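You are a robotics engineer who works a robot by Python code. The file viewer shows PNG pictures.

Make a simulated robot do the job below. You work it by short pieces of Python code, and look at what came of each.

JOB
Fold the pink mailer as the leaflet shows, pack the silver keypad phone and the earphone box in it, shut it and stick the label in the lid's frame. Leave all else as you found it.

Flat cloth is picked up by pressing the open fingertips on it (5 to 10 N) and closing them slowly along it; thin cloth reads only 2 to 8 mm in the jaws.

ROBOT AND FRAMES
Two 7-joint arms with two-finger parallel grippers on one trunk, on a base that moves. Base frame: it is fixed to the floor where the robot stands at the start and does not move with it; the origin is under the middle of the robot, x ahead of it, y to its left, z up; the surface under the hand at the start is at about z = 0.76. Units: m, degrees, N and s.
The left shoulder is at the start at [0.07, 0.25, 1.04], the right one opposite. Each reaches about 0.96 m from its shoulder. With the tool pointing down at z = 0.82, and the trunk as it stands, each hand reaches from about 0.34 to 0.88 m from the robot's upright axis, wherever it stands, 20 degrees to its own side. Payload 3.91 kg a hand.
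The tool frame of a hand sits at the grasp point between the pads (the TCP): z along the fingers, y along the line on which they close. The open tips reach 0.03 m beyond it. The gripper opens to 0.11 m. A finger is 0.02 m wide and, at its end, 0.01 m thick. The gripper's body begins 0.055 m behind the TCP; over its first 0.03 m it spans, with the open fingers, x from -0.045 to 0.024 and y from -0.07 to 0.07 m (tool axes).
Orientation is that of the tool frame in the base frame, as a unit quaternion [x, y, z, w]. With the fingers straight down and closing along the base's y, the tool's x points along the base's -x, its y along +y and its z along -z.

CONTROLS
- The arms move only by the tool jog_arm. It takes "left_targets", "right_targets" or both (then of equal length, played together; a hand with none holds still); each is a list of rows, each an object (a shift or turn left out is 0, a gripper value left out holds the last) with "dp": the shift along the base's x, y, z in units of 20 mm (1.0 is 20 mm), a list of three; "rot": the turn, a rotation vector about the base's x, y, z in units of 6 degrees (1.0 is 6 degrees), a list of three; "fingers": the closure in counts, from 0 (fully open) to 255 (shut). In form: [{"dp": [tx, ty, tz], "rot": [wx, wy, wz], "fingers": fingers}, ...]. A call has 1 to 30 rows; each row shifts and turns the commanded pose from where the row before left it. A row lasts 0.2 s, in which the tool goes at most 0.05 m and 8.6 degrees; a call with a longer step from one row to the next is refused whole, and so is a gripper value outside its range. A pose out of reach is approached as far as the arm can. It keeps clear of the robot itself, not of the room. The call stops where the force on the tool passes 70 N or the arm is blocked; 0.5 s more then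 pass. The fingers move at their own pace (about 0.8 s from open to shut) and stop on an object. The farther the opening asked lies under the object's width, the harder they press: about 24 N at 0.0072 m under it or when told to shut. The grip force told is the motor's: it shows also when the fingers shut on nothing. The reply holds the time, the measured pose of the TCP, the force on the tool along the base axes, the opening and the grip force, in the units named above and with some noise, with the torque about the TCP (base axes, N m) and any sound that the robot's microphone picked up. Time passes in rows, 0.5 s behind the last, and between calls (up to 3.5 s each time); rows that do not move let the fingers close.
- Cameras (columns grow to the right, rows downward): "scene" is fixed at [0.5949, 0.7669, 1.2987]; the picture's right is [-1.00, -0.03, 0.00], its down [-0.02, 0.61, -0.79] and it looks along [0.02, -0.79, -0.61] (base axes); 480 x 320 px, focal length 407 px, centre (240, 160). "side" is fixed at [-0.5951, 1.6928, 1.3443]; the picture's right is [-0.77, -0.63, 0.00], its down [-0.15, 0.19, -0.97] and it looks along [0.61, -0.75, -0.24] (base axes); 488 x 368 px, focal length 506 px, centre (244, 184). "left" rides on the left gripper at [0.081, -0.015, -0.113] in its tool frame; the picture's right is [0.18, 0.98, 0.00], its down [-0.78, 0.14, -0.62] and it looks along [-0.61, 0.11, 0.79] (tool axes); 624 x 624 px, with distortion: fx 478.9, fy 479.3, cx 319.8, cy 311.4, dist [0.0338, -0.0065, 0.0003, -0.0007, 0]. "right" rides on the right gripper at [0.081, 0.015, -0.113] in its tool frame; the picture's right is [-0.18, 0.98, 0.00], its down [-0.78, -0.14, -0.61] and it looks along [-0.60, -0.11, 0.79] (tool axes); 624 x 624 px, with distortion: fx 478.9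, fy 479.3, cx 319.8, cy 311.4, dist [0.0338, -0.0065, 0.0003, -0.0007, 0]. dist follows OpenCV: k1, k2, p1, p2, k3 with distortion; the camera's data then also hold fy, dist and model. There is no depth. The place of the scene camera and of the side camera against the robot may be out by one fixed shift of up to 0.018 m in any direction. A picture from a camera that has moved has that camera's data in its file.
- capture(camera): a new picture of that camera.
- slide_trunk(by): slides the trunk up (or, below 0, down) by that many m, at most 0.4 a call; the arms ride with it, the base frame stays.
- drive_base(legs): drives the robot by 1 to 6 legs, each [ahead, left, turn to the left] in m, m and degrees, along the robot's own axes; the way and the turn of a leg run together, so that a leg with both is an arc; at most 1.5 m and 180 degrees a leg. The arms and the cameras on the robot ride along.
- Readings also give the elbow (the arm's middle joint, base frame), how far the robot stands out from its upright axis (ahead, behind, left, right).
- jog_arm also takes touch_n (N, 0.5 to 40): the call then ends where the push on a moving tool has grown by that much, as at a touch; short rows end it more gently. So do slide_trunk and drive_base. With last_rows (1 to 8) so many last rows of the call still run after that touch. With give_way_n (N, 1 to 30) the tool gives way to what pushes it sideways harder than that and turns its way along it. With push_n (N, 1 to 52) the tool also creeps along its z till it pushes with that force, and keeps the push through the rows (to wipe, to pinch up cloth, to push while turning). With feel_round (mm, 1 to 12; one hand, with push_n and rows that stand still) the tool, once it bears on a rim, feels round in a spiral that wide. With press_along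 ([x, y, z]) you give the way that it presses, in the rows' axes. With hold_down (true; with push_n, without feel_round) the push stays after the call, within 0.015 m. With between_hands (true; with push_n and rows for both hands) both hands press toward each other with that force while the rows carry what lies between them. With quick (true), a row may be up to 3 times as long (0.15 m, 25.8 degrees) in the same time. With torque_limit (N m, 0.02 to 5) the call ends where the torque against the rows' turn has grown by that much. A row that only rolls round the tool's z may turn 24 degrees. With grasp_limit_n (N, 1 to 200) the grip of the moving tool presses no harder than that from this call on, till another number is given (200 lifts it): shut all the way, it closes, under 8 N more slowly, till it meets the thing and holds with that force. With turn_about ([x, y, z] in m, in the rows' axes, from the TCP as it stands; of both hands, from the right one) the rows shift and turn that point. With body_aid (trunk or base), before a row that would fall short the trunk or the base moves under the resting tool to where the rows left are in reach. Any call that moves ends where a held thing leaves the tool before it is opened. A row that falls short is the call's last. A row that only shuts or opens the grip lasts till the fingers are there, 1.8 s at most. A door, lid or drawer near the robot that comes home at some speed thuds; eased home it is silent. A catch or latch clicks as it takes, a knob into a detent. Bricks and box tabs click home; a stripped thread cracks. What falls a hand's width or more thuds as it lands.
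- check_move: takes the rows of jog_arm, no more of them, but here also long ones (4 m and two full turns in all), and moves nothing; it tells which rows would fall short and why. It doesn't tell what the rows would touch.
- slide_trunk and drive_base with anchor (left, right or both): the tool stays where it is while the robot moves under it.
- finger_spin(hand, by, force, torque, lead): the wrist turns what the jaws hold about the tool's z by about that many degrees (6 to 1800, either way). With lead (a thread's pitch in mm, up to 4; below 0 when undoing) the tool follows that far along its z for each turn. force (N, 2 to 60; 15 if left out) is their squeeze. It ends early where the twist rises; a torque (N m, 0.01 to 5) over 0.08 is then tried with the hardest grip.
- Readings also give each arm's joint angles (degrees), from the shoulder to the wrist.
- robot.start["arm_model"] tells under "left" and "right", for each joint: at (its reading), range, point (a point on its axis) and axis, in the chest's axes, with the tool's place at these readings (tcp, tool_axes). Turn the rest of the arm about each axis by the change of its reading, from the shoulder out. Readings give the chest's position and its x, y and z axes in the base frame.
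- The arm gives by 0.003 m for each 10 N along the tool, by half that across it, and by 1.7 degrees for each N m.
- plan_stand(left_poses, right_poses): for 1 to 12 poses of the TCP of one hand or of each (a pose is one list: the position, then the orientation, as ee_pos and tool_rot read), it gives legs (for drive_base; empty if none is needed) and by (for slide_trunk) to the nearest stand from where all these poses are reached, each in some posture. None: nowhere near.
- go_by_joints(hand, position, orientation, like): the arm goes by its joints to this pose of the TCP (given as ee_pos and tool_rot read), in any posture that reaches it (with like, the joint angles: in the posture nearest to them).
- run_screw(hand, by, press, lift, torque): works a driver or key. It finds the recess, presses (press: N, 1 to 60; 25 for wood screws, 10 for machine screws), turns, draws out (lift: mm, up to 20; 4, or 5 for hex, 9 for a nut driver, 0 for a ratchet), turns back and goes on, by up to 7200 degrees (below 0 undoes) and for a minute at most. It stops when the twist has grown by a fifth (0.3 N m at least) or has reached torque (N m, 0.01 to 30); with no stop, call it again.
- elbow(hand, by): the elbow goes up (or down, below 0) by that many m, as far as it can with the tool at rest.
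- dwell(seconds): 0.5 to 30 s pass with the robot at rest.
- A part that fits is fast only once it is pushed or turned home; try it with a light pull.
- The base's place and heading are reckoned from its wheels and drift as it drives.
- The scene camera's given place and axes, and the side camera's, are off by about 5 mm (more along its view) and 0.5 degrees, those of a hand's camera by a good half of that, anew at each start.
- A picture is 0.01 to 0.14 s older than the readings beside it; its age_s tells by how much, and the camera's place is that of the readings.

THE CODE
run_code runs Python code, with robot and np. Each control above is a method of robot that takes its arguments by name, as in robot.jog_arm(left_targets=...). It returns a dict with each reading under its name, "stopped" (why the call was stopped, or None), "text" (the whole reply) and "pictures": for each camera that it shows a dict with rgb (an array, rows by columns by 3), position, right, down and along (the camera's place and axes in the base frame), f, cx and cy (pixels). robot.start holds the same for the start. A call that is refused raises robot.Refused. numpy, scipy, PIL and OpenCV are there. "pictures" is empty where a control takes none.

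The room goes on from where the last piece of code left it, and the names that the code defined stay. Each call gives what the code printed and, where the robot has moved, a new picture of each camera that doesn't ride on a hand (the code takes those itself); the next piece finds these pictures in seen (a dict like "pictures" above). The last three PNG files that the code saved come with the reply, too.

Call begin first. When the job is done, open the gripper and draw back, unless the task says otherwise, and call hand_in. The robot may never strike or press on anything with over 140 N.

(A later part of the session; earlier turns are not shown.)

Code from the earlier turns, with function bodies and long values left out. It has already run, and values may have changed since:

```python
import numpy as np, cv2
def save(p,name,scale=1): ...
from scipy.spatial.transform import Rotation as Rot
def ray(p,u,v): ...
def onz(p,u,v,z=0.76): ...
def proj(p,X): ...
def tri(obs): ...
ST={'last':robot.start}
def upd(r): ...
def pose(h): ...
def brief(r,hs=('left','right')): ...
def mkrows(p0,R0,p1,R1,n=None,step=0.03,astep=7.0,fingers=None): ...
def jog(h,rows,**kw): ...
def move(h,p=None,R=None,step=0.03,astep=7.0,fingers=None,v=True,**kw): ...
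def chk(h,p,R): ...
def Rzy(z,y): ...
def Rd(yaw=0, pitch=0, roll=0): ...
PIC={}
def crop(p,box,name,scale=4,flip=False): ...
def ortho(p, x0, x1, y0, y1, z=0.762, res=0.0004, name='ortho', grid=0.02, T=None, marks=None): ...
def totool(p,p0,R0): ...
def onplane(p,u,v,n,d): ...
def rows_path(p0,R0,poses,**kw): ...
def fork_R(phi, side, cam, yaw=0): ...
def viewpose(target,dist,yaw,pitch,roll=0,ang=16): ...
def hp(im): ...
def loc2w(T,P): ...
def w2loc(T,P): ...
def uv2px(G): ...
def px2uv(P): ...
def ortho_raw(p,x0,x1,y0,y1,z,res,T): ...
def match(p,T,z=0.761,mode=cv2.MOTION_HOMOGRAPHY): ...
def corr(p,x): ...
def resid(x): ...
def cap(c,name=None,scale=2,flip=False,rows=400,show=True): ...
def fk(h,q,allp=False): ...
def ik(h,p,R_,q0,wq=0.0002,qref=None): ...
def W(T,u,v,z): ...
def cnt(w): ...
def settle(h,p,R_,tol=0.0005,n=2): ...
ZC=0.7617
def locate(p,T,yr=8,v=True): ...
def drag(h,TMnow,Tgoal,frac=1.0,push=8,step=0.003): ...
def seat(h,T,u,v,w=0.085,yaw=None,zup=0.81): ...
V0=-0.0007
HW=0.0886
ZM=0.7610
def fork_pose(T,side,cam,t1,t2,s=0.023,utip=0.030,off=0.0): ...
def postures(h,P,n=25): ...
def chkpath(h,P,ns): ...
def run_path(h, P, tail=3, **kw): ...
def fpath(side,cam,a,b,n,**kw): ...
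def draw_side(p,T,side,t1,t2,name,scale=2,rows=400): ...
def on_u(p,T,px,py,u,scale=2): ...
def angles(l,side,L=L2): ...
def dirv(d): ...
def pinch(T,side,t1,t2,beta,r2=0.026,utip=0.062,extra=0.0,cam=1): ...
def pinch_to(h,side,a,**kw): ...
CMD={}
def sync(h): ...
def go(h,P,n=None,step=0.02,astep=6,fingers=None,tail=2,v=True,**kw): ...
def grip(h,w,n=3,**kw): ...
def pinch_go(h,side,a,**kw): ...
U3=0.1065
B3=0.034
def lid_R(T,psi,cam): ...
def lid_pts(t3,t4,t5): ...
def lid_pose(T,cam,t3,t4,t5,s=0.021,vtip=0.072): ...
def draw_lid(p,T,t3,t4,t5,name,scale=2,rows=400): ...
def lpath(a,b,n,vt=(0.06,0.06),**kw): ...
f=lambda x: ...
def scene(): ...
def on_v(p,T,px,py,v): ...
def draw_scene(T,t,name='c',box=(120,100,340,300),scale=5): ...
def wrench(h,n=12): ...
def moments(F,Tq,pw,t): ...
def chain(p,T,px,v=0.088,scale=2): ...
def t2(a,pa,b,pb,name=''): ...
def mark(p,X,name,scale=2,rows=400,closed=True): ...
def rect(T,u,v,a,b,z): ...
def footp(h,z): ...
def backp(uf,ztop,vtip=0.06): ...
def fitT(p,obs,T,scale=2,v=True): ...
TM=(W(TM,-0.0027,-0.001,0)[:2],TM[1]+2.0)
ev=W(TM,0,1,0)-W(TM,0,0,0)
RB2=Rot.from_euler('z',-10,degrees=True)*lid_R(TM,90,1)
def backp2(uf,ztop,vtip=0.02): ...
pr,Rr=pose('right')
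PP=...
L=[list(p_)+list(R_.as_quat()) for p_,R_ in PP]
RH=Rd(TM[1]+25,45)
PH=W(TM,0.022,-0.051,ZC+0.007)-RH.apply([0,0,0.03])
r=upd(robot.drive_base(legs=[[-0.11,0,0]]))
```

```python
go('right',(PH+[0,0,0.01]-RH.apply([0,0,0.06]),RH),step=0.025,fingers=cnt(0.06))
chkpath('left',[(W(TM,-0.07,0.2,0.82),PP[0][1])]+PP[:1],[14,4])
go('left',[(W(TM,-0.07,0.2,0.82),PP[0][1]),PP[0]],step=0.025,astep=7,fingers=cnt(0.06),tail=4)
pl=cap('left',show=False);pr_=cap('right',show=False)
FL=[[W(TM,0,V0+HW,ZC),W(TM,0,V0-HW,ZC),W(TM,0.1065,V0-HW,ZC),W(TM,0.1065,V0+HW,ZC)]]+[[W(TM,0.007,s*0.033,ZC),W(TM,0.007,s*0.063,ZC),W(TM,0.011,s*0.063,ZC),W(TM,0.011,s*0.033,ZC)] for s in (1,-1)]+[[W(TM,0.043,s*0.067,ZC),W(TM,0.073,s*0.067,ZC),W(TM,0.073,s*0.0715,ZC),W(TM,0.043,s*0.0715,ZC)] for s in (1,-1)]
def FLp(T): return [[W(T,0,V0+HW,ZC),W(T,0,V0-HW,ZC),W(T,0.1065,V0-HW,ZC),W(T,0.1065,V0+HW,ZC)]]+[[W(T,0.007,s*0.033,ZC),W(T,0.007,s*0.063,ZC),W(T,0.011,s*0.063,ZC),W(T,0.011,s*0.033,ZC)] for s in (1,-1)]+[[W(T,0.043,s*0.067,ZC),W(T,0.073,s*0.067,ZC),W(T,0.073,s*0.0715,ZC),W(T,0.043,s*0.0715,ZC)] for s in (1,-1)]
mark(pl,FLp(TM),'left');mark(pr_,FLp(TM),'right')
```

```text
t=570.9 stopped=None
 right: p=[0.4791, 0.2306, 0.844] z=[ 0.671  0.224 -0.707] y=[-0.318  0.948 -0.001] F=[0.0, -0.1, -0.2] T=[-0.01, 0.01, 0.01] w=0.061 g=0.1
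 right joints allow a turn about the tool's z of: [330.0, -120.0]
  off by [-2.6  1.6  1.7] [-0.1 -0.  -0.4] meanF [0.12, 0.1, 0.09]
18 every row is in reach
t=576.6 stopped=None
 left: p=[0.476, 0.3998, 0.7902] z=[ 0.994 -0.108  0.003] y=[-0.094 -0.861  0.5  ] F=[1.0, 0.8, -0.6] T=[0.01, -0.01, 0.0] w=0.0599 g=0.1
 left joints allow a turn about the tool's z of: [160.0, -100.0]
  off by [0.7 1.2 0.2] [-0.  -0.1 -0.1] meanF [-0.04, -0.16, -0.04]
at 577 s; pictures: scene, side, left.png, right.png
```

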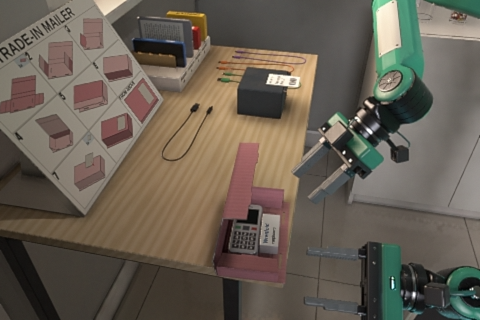

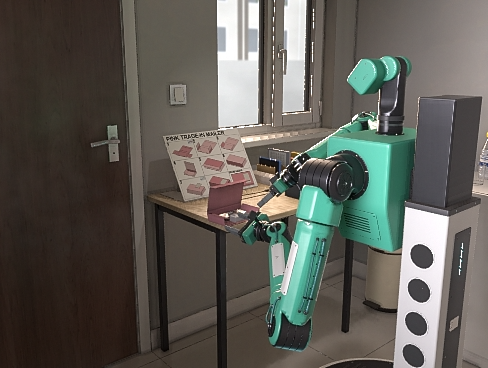

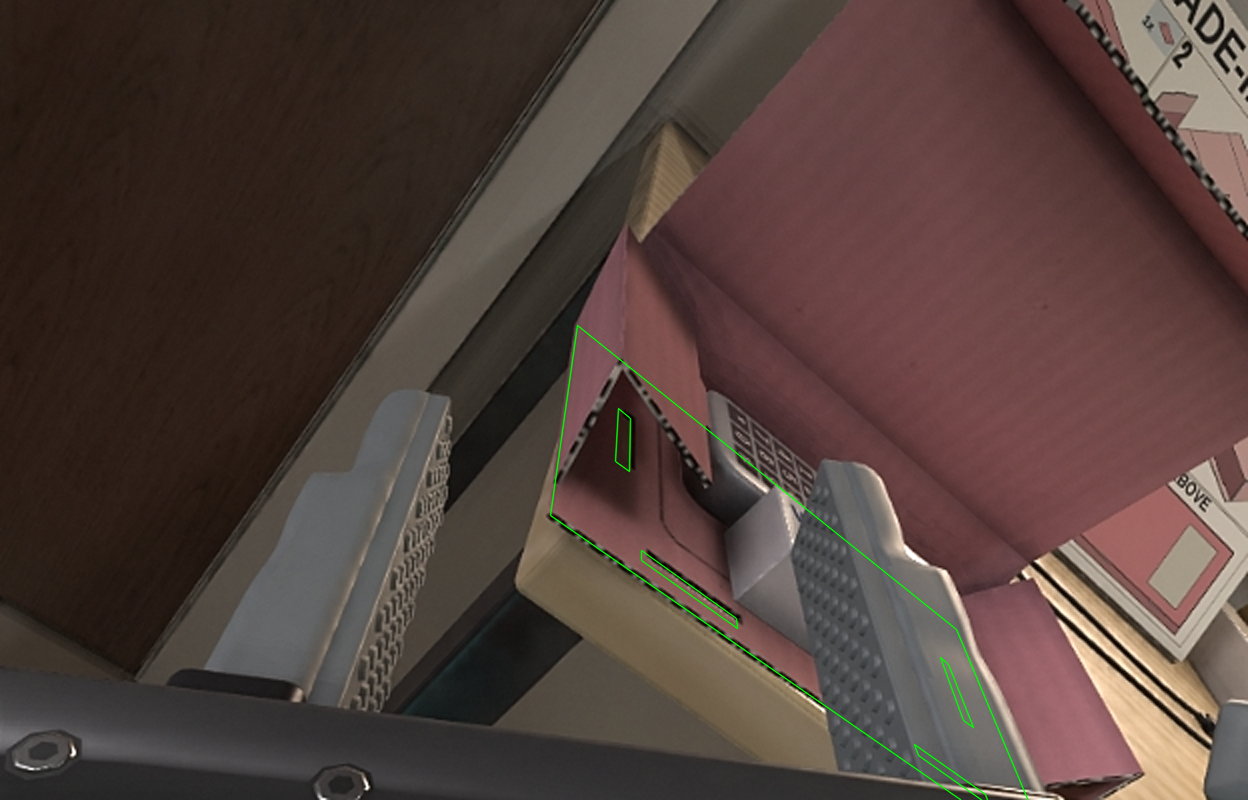

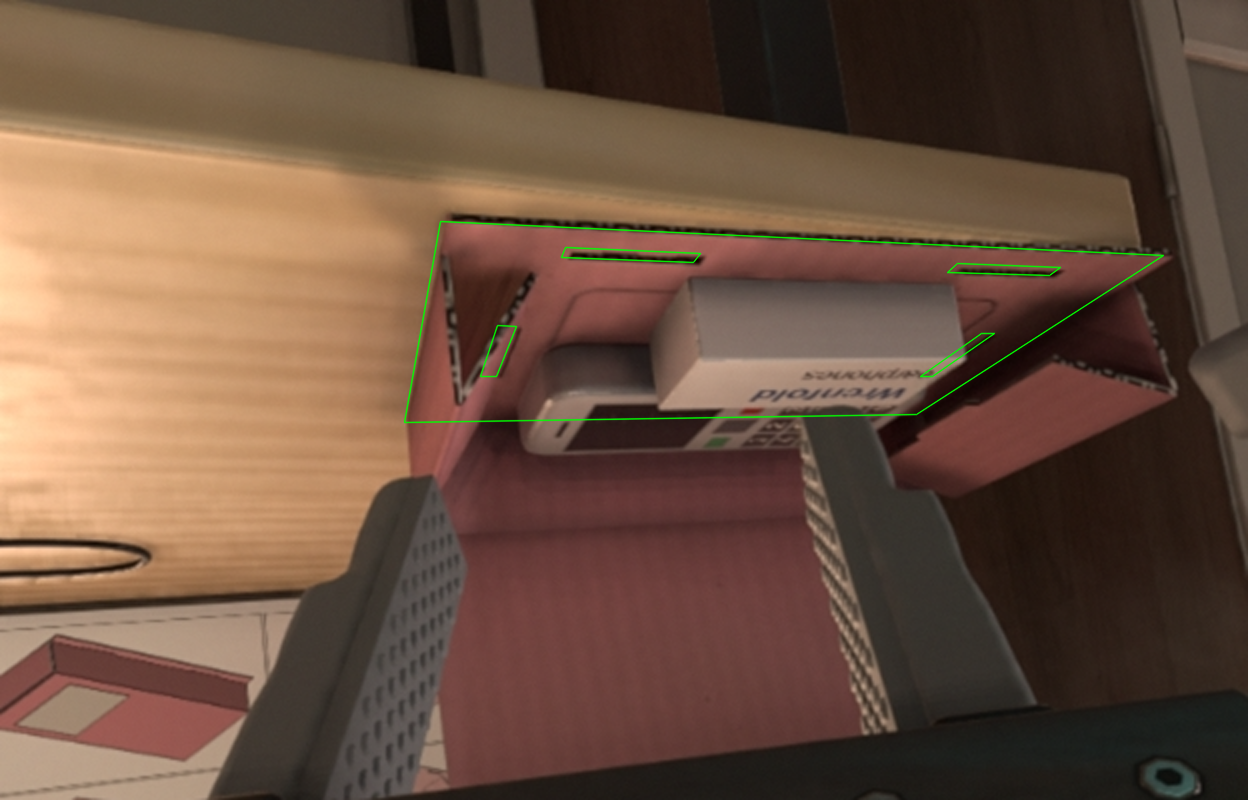

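```python
l=on_u(pl,TM,709,487,0.0147);print(l,angles(l,1), on_u(pl,TM,622,366,0.0115),on_u(pl,TM,556,484,0.0115))
grip('right',0.0,n=4)
PH=W(TM,0.020,-0.051,ZC+0.0071)-RH.apply([0,0,0.03])
go('right',(PH+[0,0,0.03],RH),step=0.015,tail=3)
go('right',(PH+[0,0,0.008],RH),step=0.008,tail=3)
mark(cap('right',show=False),FLp(TM),'right');p=scene();crop(p,(180,130,380,320),'c',5)
```

```text
[0.0147 0.0607 0.0216] [ 77.9 118.3] [0.0115 0.0942 0.0318] [0.0115 0.0881 0.0018]
t=581.1 stopped=None
 right: p=[0.4783, 0.2294, 0.8439] z=[ 0.666  0.231 -0.709] y=[-0.325  0.946  0.002] F=[0.4, -0.7, 1.1] T=[0.0, 0.0, 0.01] w=0.0 g=0.0
 right joints allow a turn about the tool's z of: [330.0, -120.0]
t=582.6 stopped=None
 right: p=[0.5189, 0.2436, 0.8196] z=[ 0.667  0.228 -0.709] y=[-0.323  0.946  0.001] F=[0.9, 0.1, 0.3] T=[-0.02, 0.0, 0.01] w=0.0 g=0.1
 right joints allow a turn about the tool's z of: [330.0, -120.0]
  off by [-1.   0.6 -0.4] [ 0.   0.2 -0.1] meanF [0.0, -0.09, -0.14]
t=583.9 stopped=None
 right: p=[0.5197, 0.2438, 0.799] z=[ 0.665  0.229 -0.711] y=[-0.325  0.946  0.001] F=[-0.4, 0.4, -0.1] T=[0.01, 0.0, -0.01] w=0.0 g=0.0
 right joints allow a turn about the tool's z of: [330.0, -120.0]
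  off by [-0.2  0.8  1. ] [-0.   0.3  0. ] meanF [0.18, 0.44, -0.43]
at 584 s; pictures: scene, side, right.png, c.png
```

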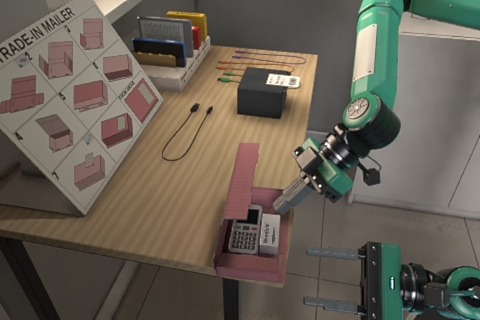

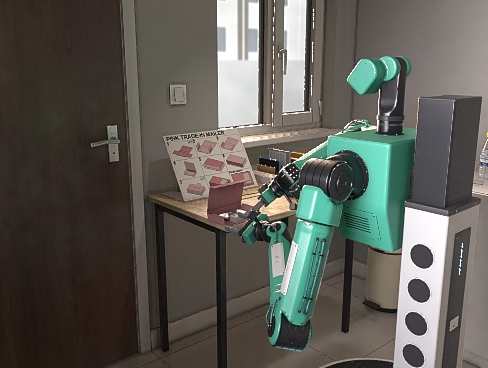

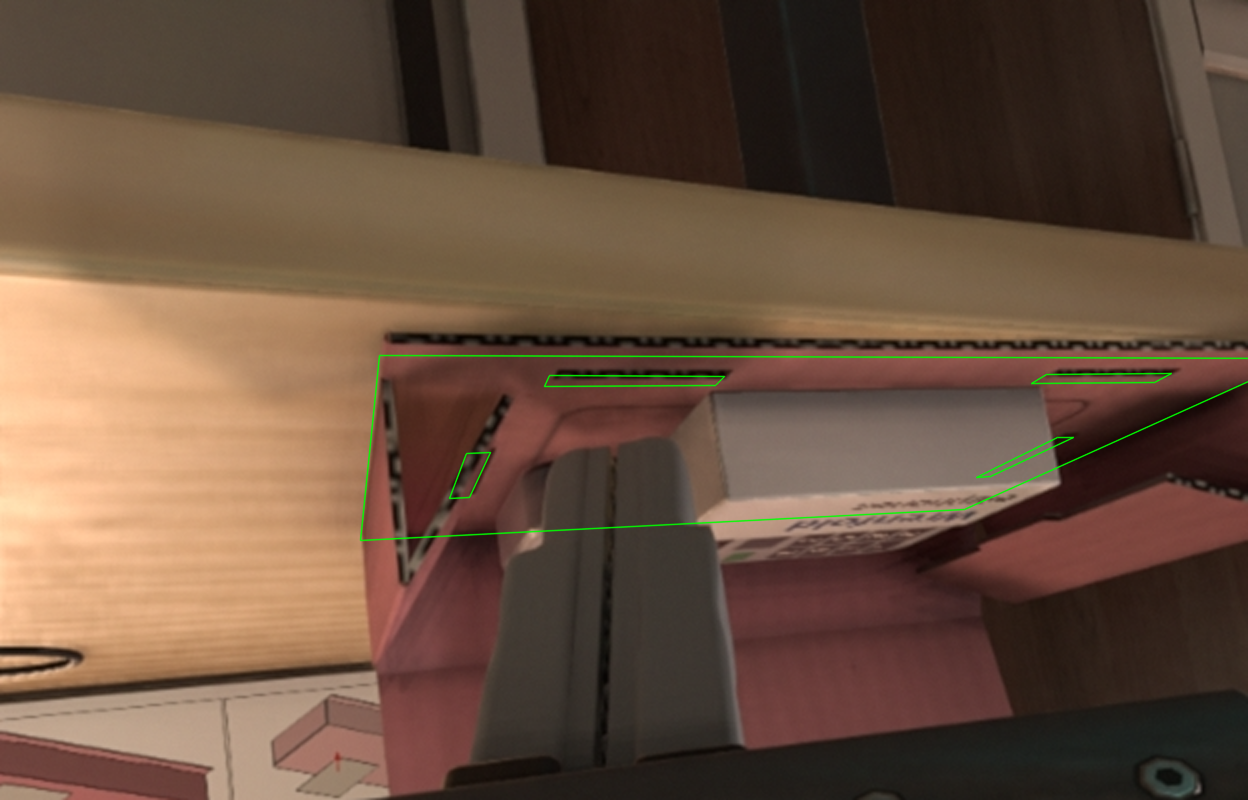

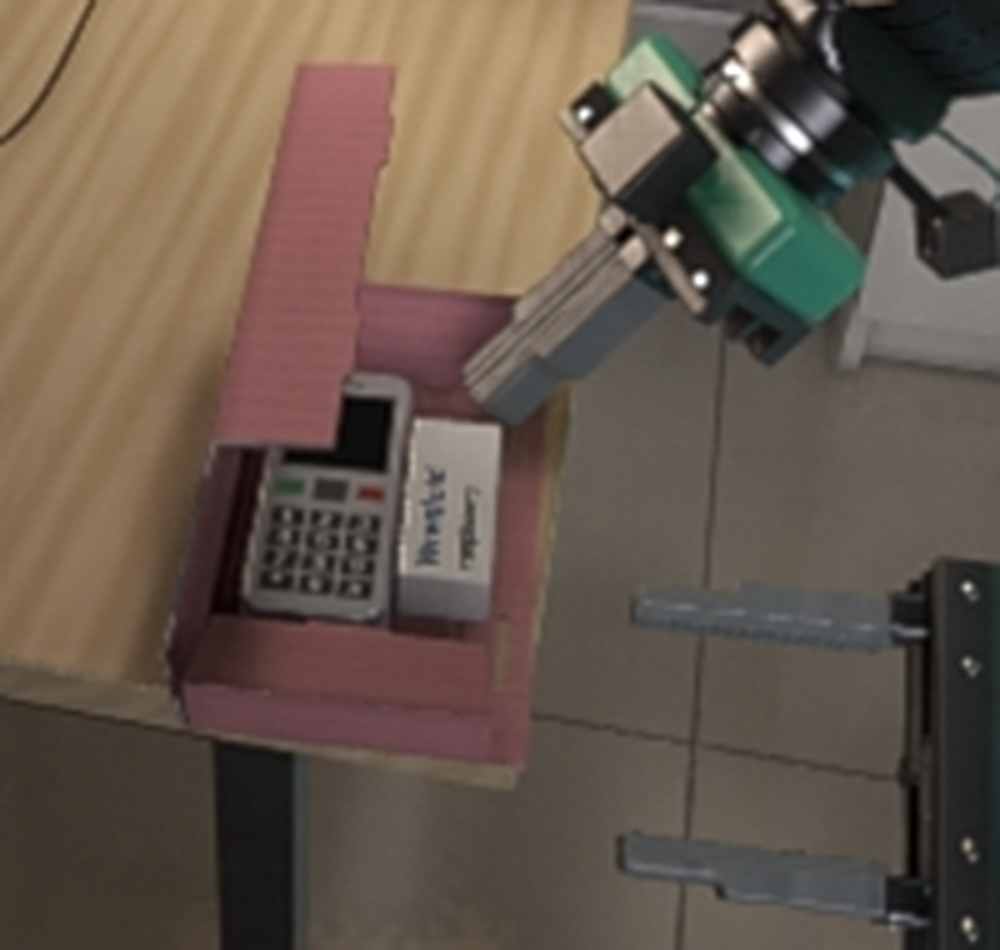

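```python
r=jog('right',[{'dp':[0,0,-0.05]}]*14,touch_n=2.5);brief(r,['right'])
r=jog('right',[{}]*6,push_n=6,press_along=[0,0,-1],hold_down=True);brief(r,['right']);print(r.get('right_mean force'))
a0=(77.5,118,50.5,0.0205)
p_,R_,w,r1,low=pinch(TM,1,*a0,utip=0.058,extra=0.010);print(w,r1,low)
go('left',(p_-0.062*R_.apply([0,0,1]),R_),step=0.015,fingers=cnt(w),tail=4)
cap('left',show=False);draw_side(PIC['left'],TM,1,77.5,118,'left');cap('right')
```

```text
t=586.6 stopped=stopped in row 11 (right hand): the force on the tool changed by as much as was asked; the commanded pose now lies on the row's line, as far along as the tool got
 right: p=[0.5177, 0.2433, 0.79] z=[ 0.668  0.229 -0.708] y=[-0.323  0.946  0.001] F=[-0.9, 0.2, 1.0] T=[0.02, 0.01, -0.01] w=0.0 g=0.1
 right joints allow a turn about the tool's z of: [330.0, -120.0] | stopped in row 11 (right hand): the force on the tool changed by as much as was asked; the commanded pose now lies on the row's line, as far along as the tool got
t=587.9 stopped=None
 right: p=[0.518, 0.2433, 0.7897] z=[ 0.671  0.231 -0.705] y=[-0.323  0.946  0.002] F=[-0.4, -0.5, 5.6] T=[0.06, -0.07, 0.0] w=0.0 g=0.0
 right joints allow a turn about the tool's z of: [330.0, -120.0]
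[-0.54, -0.24, 5.17]
0.03163396381569208 0.018739423006856937 0.005465631196184839
t=589.2 stopped=None
 left: p=[0.5027, 0.3945, 0.7893] z=[ 0.994 -0.106  0.001] y=[-0.082 -0.763  0.641] F=[-0.5, -0.6, 0.0] T=[0.04, -0.04, 0.01] w=0.0311 g=0.0
 left joints allow a turn about the tool's z of: [170.0, -90.0]
  off by [ 1.6 -0.9  0.3] [-0.3 -0.  -0. ] meanF [0.19, -0.08, 0.27]
at 589 s; pictures: scene, side, left.png, right.png
```

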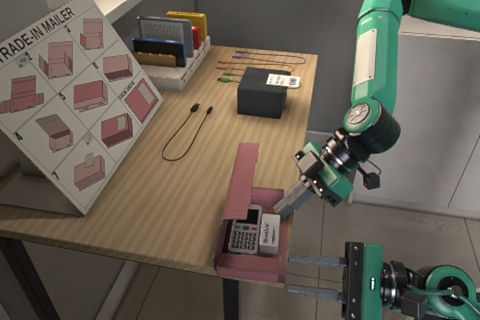

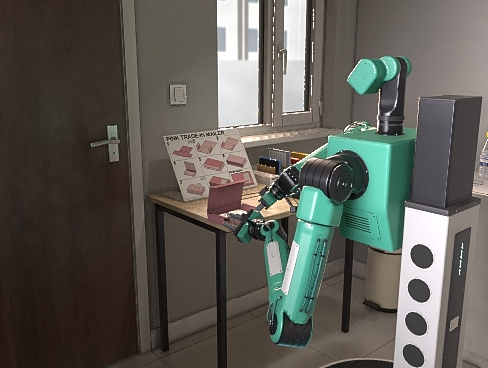

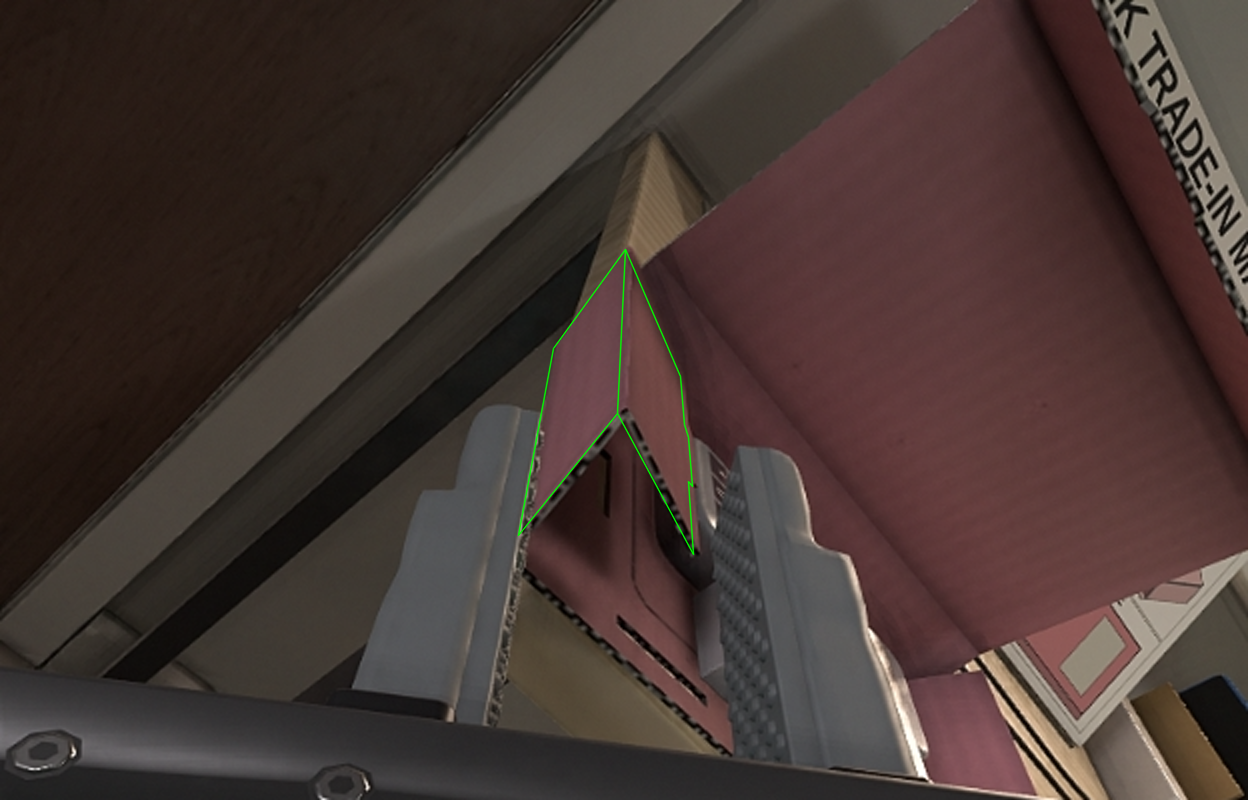

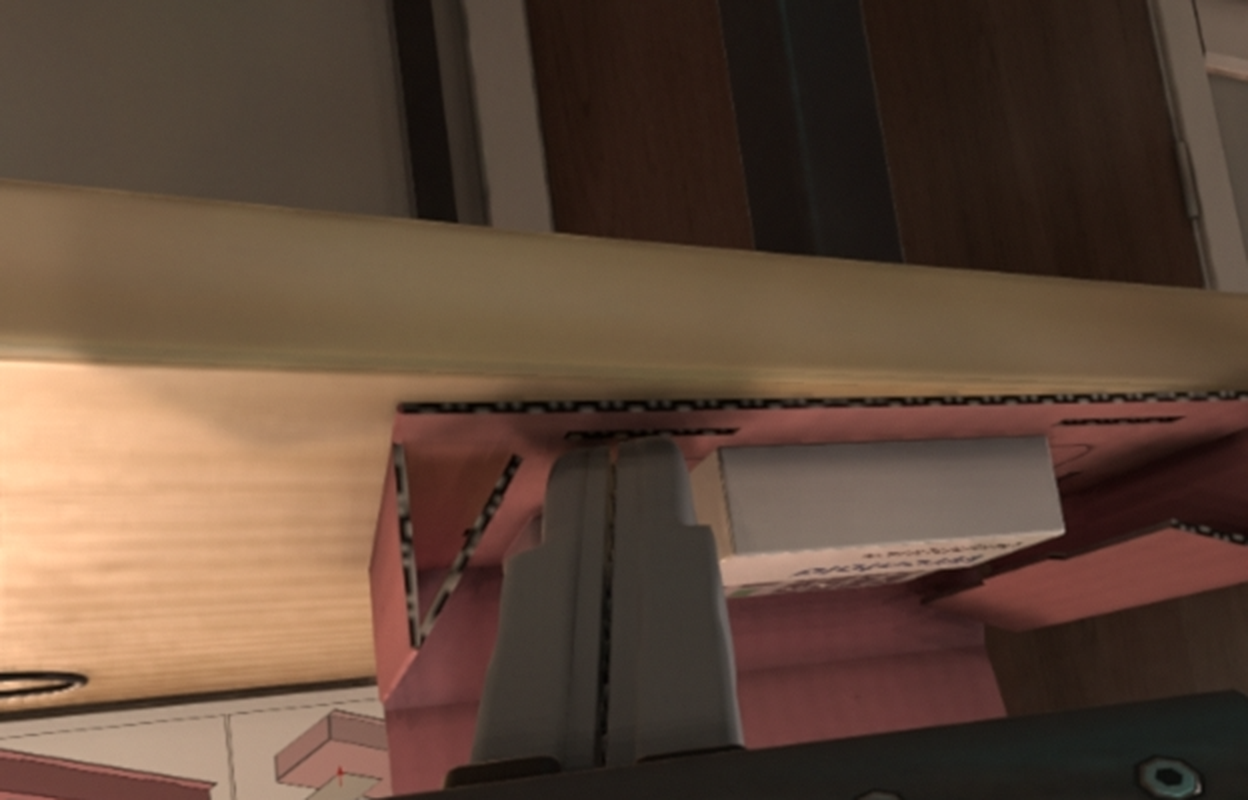

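```python
go('left',(p_,R_),step=0.008,tail=3,touch_n=4)
pinch_go('left',1,(82,124,56,.0205),utip=0.058,extra=0.0005)
pinch_go('left',1,(88,134,65,.0205),utip=0.058,extra=0.0005)
cap('left',show=False);draw_side(PIC['left'],TM,1,88,134,'left');cap('right')
```

```text
t=592.4 stopped=None
 left: p=[0.5635, 0.3892, 0.7873] z=[ 0.994 -0.106  0.001] y=[-0.082 -0.763  0.641] F=[0.5, 0.3, 0.2] T=[-0.03, 0.03, -0.01] w=0.0311 g=0.1
 left joints allow a turn about the tool's z of: [170.0, -80.0]
  off by [ 0.7  0.4 -1.7] [-0.3 -0.  -0. ] meanF [0.34, -0.58, -0.01]
want w 0.0208 r1 0.0197
t=593.9 stopped=None
 left: p=[0.5637, 0.3868, 0.7882] z=[ 0.994 -0.106  0.003] y=[-0.089 -0.823  0.56 ] F=[0.9, 1.3, -0.2] T=[0.0, 0.01, 0.01] w=0.0209 g=0.1
 left joints allow a turn about the tool's z of: [160.0, -90.0]
  off by [ 1.1 -0.   0.6] [-0.1 -0.2  0. ] meanF [0.05, 0.42, -0.23]
want w 0.018 r1 0.0205
t=595.8 stopped=None
 left: p=[0.5621, 0.385, 0.7879] z=[ 0.994 -0.107  0.001] y=[-0.097 -0.901  0.423] F=[0.3, 0.5, 0.2] T=[-0.01, 0.03, -0.01] w=0.0183 g=0.3
 left joints allow a turn about the tool's z of: [160.0, -100.0]
  off by [-0.2  0.3  2.1] [-0.  -0.  -0.1] meanF [0.18, 0.19, 0.09]
at 596 s; pictures: scene, side, left.png, right.png
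```

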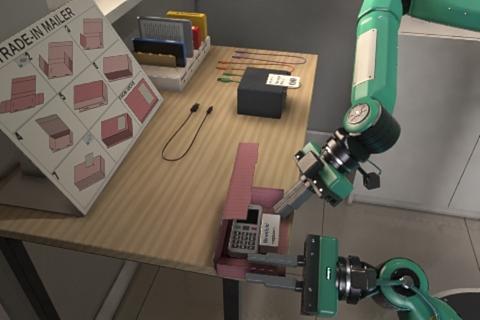

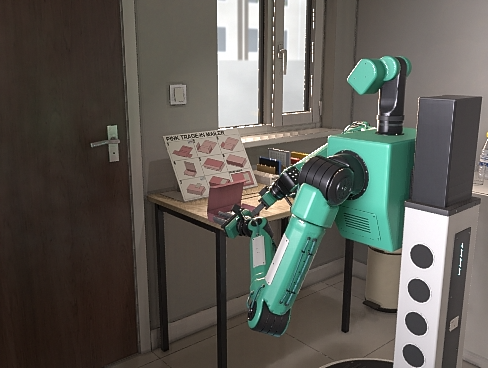

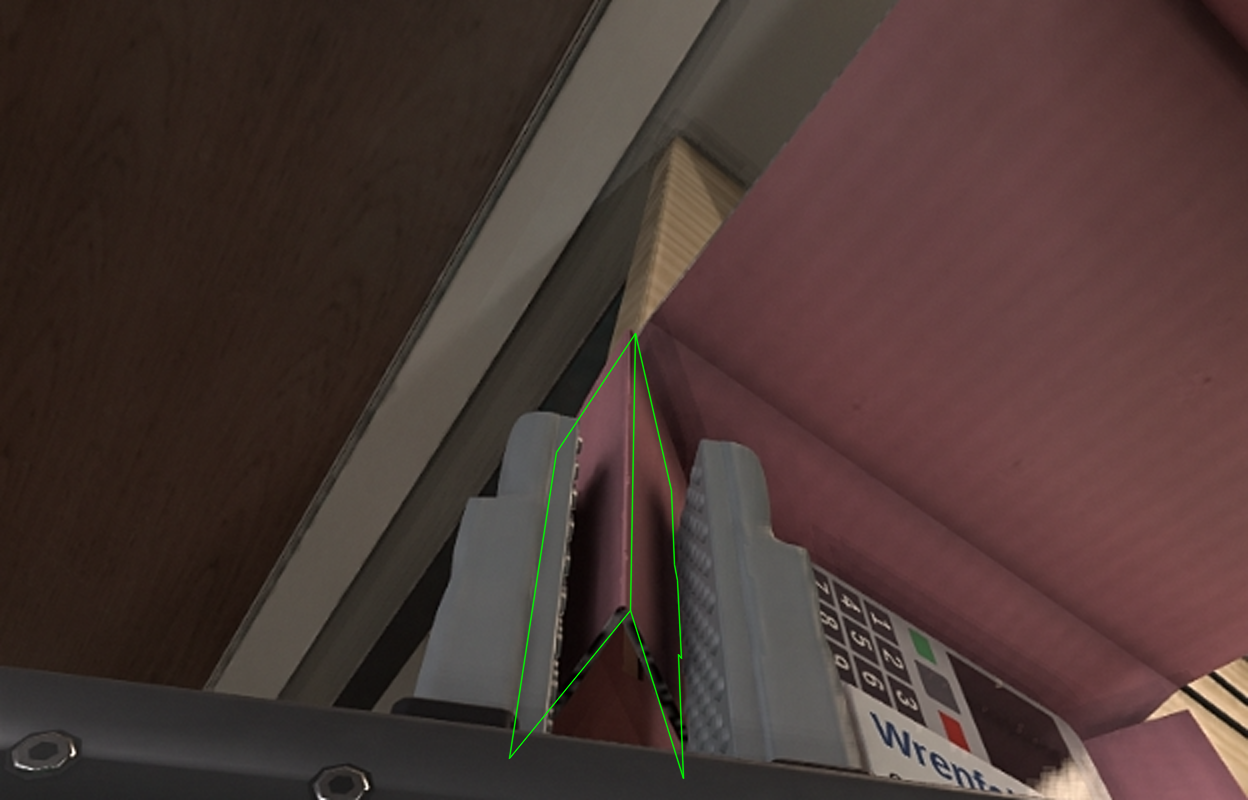

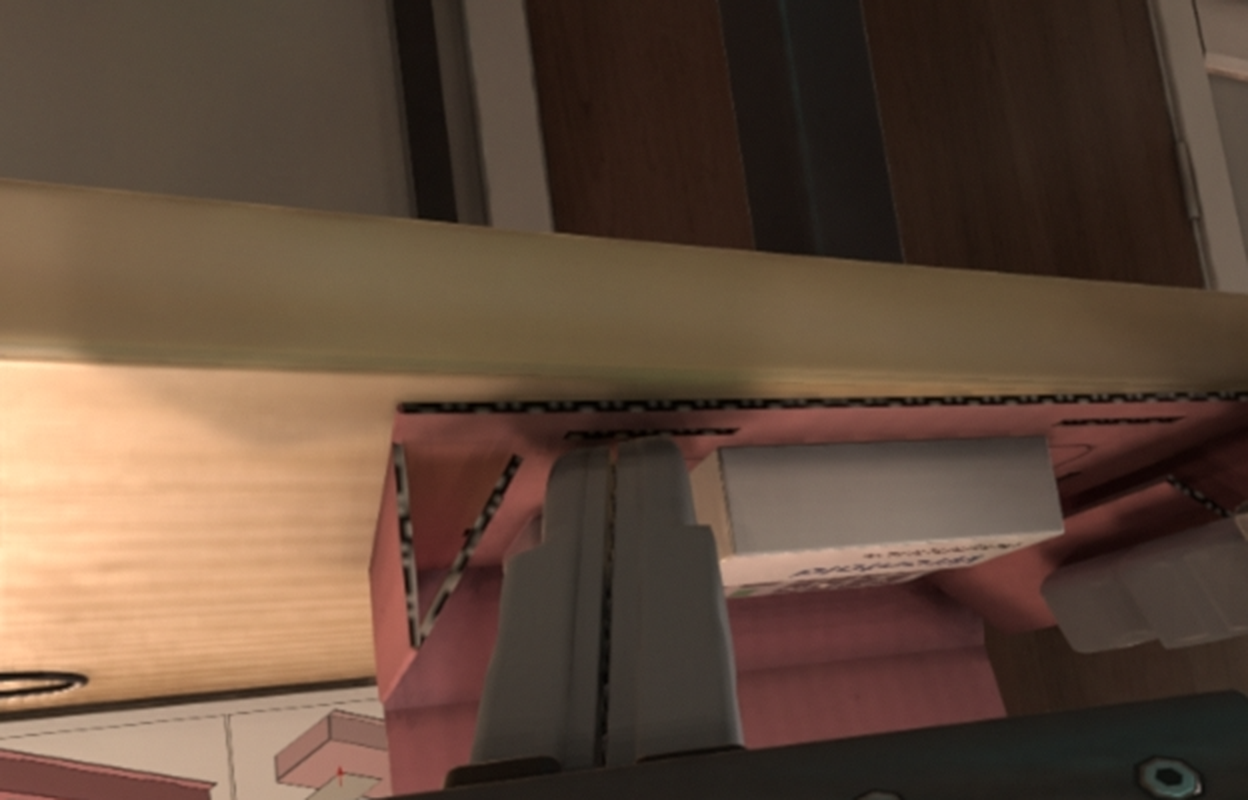

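```python
for a in [(89.5,141,69.5,.0205),(90,145,72,.0205),(90,148,73.5,.0205),(89.5,151,74,.0203)]:
    r=pinch_go('left',1,a,utip=0.058,extra=0.0005)
    l=cap('right',show=False)
    if 'click' in r['text']: print('CLICK at',a);break
cap('left',show=False);draw_side(PIC['left'],TM,1,a[0],a[1],'left');cap('right')
```

```text
want w 0.0157 r1 0.0206
t=597.3 stopped=None
 left: p=[0.5634, 0.3848, 0.7851] z=[ 0.994 -0.108  0.004] y=[-0.103 -0.931  0.351] F=[0.1, 0.8, 0.3] T=[-0.02, -0.01, -0.01] w=0.0156 g=1.0
 left joints allow a turn about the tool's z of: [150.0, -100.0]
  off by [1.1 0.4 0.1] [-0.1 -0.2 -0.1] meanF [0.2, 0.57, 0.36]
want w 0.0144 r1 0.0206
t=598.8 stopped=None
 left: p=[0.5639, 0.3843, 0.7856] z=[ 0.994 -0.111  0.004] y=[-0.107 -0.944  0.313] F=[-0.7, 0.4, 0.0] T=[0.01, -0.01, 0.01] w=0.0144 g=1.2
 left joints allow a turn about the tool's z of: [150.0, -100.0]
  off by [ 1.6 -0.1  1. ] [-0.3 -0.2 -0.3] meanF [-0.25, 1.06, -0.1]
want w 0.0134 r1 0.0206
t=600.3 stopped=None
 left: p=[0.5627, 0.3832, 0.7847] z=[ 0.994 -0.108  0.001] y=[-0.104 -0.953  0.283] F=[-0.8, 1.0, -0.6] T=[-0.03, -0.02, -0.03] w=0.0143 g=0.5
 left joints allow a turn about the tool's z of: [150.0, -100.0] | heard: click
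  off by [ 0.4 -1.4  0.3] [ 0.1 -0.1 -0.1] meanF [-0.08, 1.96, 0.53]
CLICK at (90, 148, 73.5, 0.0205)
at 600 s; pictures: scene, side, left.png, right.png
```

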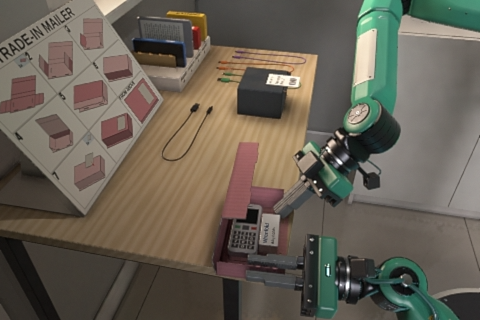

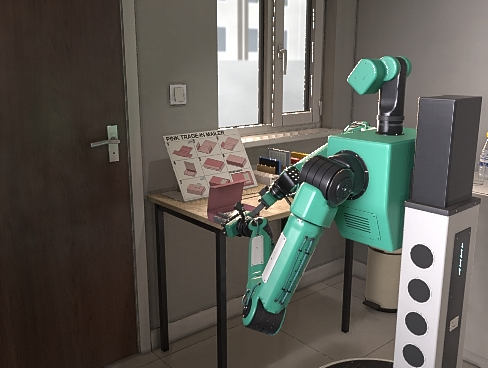

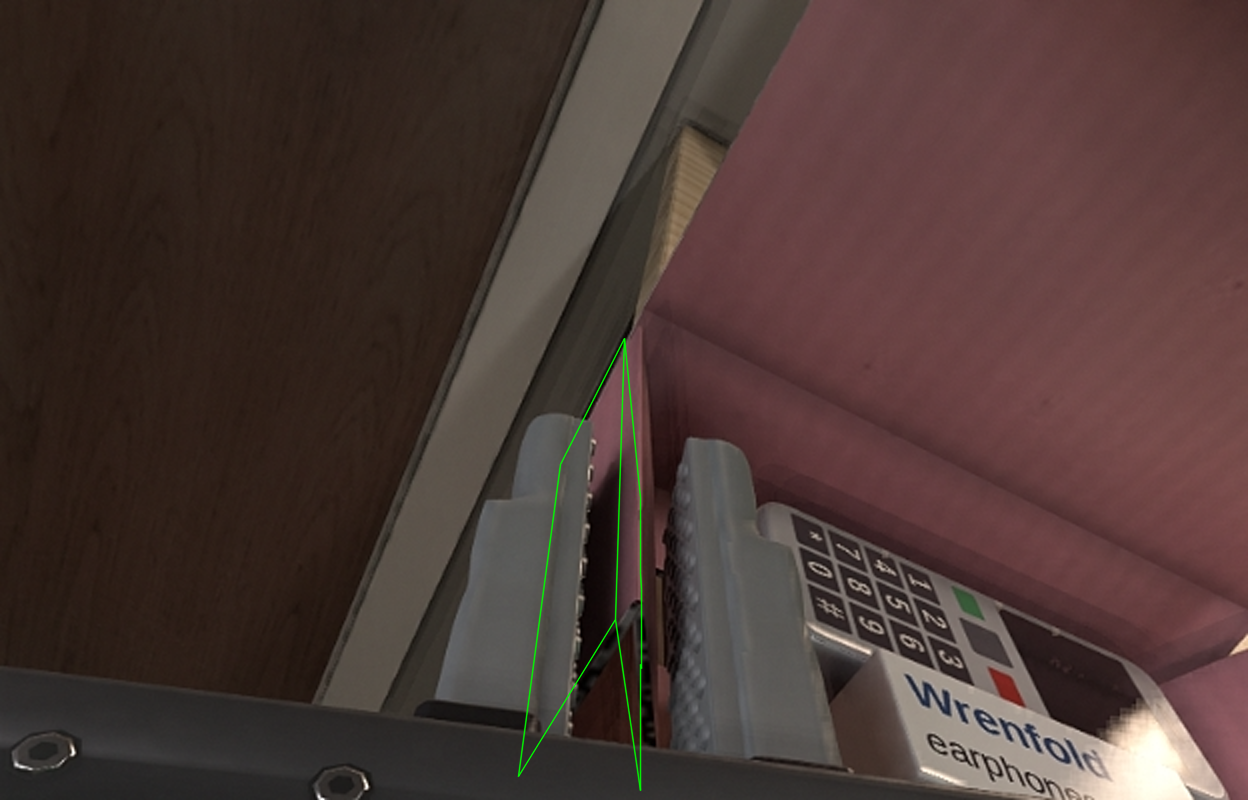

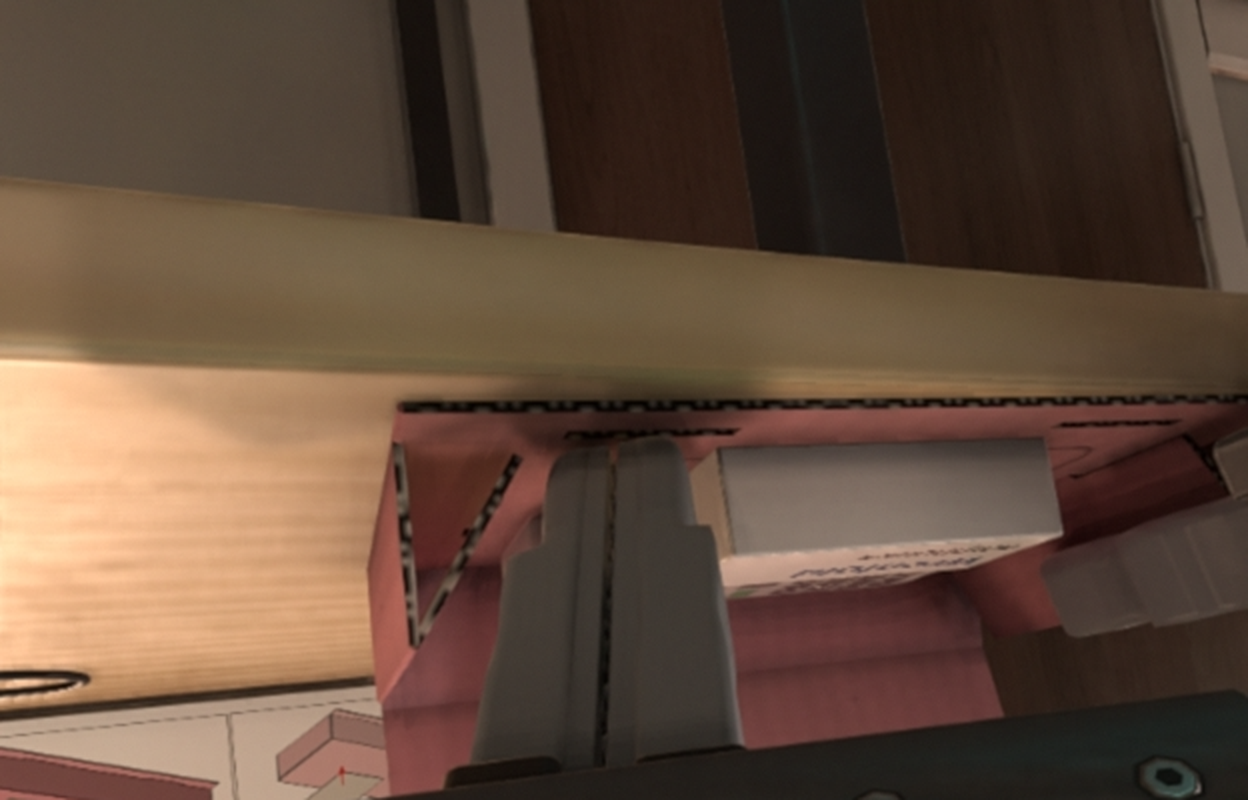

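```python
pc,Rc=CMD['left']
go('left',(pc+[0,0,0.002],Rc),n=2,fingers=cnt(0.024),tail=4)
go('left',(pc+[0,0,0.002]-0.07*Rc.apply([0,0,1]),Rc),step=0.01,tail=3)
cap('left',show=False);draw_side(PIC['left'],TM,1,90,148,'left');cap('right')
```

```text
t=601.6 stopped=None
 left: p=[0.5626, 0.3831, 0.7871] z=[ 0.994 -0.108  0.001] y=[-0.104 -0.953  0.283] F=[-0.1, 0.0, 0.1] T=[0.01, -0.01, 0.0] w=0.0243 g=0.0
 left joints allow a turn about the tool's z of: [150.0, -100.0]
  off by [ 0.3 -1.5  0.7] [ 0.1 -0.1 -0.1] meanF [0.02, -0.2, 0.05]
t=603.9 stopped=None
 left: p=[0.493, 0.391, 0.7871] z=[ 0.994 -0.108  0.001] y=[-0.104 -0.953  0.283] F=[0.4, 0.5, -0.2] T=[-0.02, 0.02, -0.02] w=0.0243 g=0.0
 left joints allow a turn about the tool's z of: [150.0, -110.0]
  off by [ 0.3 -1.   0.7] [ 0.1 -0.1 -0.1] meanF [-0.29, 0.02, 0.23]
at 604 s; pictures: scene, side, left.png, right.png
```

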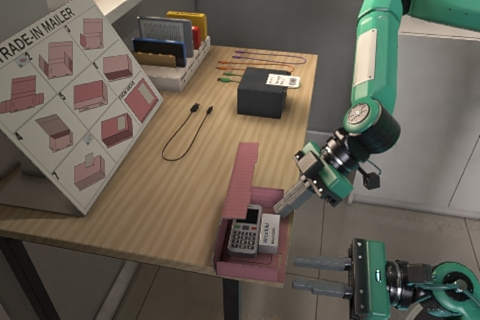

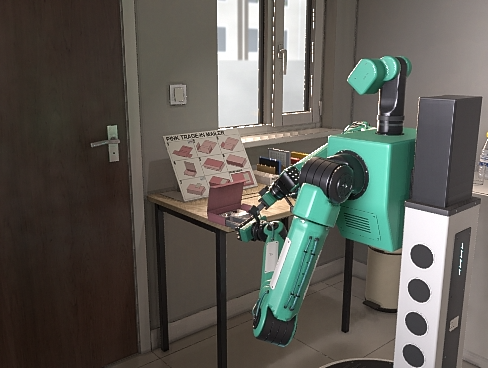

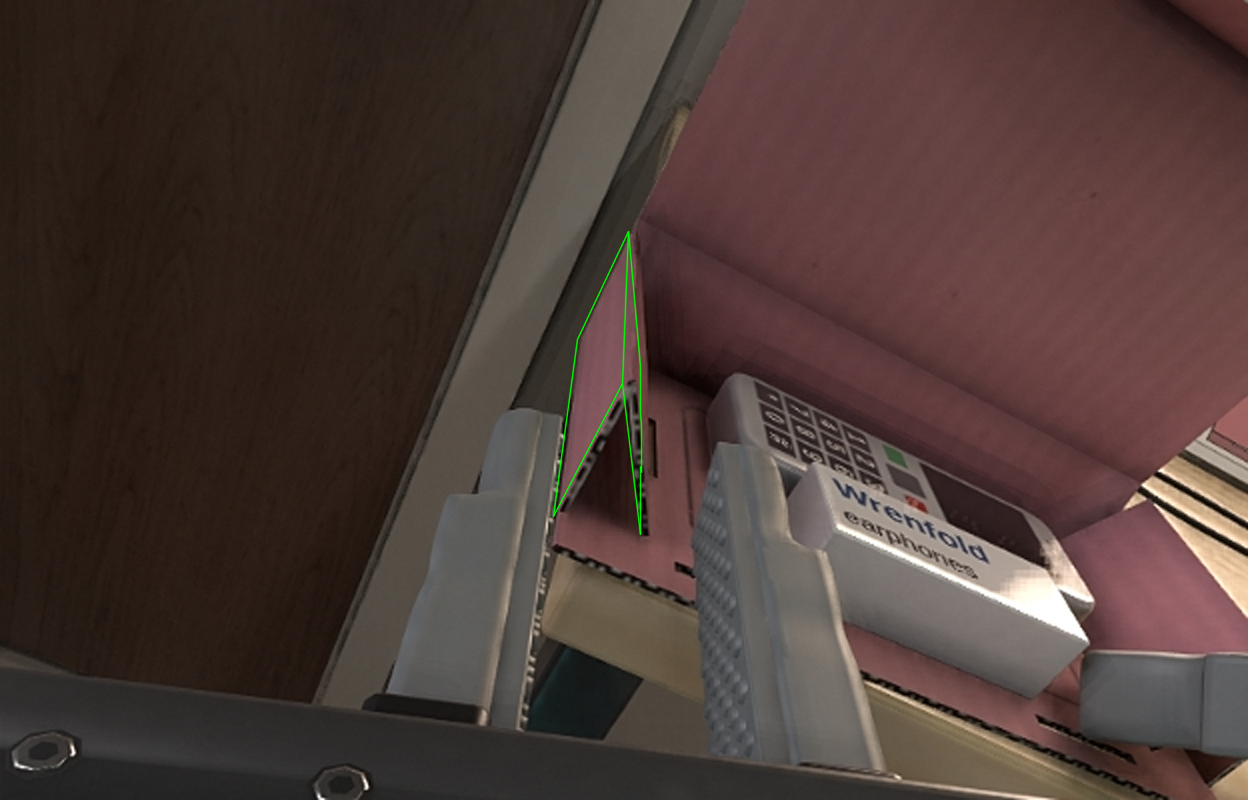

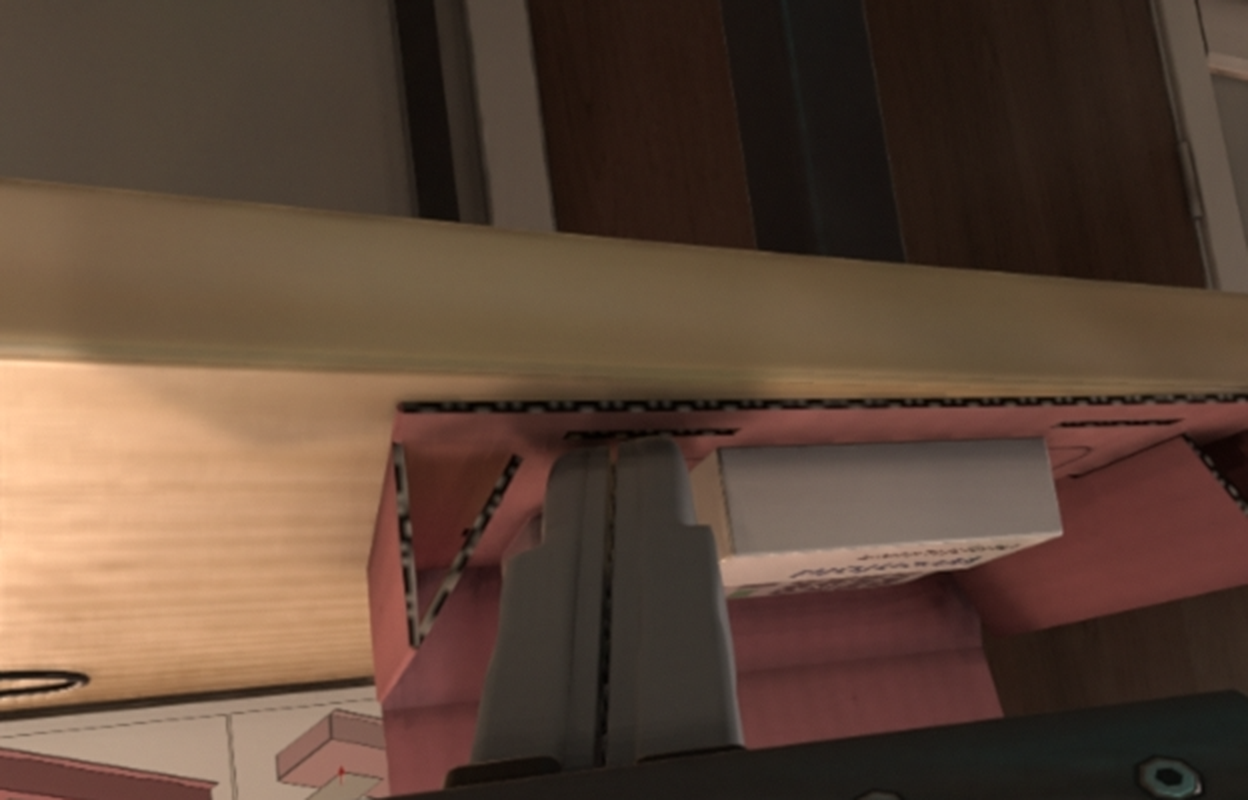

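```python
print(U3,RB2.as_matrix())
def lidpush(T,t3,phi,s=0.078,gap=0.0,vtip=0.02,psi=None,tilt=10):
    # left closed fingers from the left side, tip against the outer face of the lid (abs angle phi)
    psi=phi if psi is None else psi
    b=np.array([U3,0])+B3*dirv(t3)
    c=b+s*dirv(phi)+(0.00075+0.009+gap)*dirv(phi-90)
    d=np.array([np.cos(np.radians(psi)),0,np.sin(np.radians(psi))]);n=np.array([np.cos(np.radians(psi-90)),0,np.sin(np.radians(psi-90))])
    z=np.array([0,-1.,0])*np.cos(np.radians(tilt))-n*np.sin(np.radians(tilt))
    R_=Rot.from_euler('z',T[1],degrees=True)*Rzy(z,np.cross(z,d))
    return W(T,c[0],vtip,ZM+c[1])-R_.apply([0,0,0.03]),R_
def flappush(T,u,v=0.0,z=0.017,pitch=85,yaw=0,cam=1):
    zz=np.array([np.sin(np.radians(pitch)),0,-np.cos(np.radians(pitch))])
    R_=Rot.from_euler('z',T[1]+yaw,degrees=True)*Rzy(zz,[0,-cam,0])
    return W(T,u,v,ZM+z)-R_.apply([0,0,0.03]),R_
LP=[lidpush(TM,82,100,gap=0.015)]+[lidpush(TM,86,f) for f in (105,130,155,180)]
FP=[flappush(TM,-0.03),flappush(TM,0.009)]
print(FP[0][1].as_matrix())
q=lambda P:[list(p_)+list(R_.as_quat()) for p_,R_ in P]
print(robot.plan_stand(left_poses=q(LP))['text'])
print(robot.plan_stand(left_poses=q(LP),right_poses=q(FP))['text'])
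pre=(LP[0][0]+0.11*ev,LP[0][1])
chkpath('left',[(W(TM,-0.06,0.2,0.83),CMD['left'][1]),pre]+LP,[3,12,3,1,3,3,3])
```

```text
0.1065 [[ 0.     -0.9609 -0.2769]
 [ 0.      0.2769 -0.9609]
 [ 1.      0.      0.    ]]
[[ 0.0867 -0.1058  0.9906]
 [-0.0092 -0.9944 -0.1054]
 [ 0.9962  0.     -0.0872]]
legs: [[0.075, 0.0, 0.0]]
by: 0.0
legs: [[0.075, 0.075, 0.0]]
by: 0.0
28 every row is in reach
at 604 s; pictures: scene, side
```

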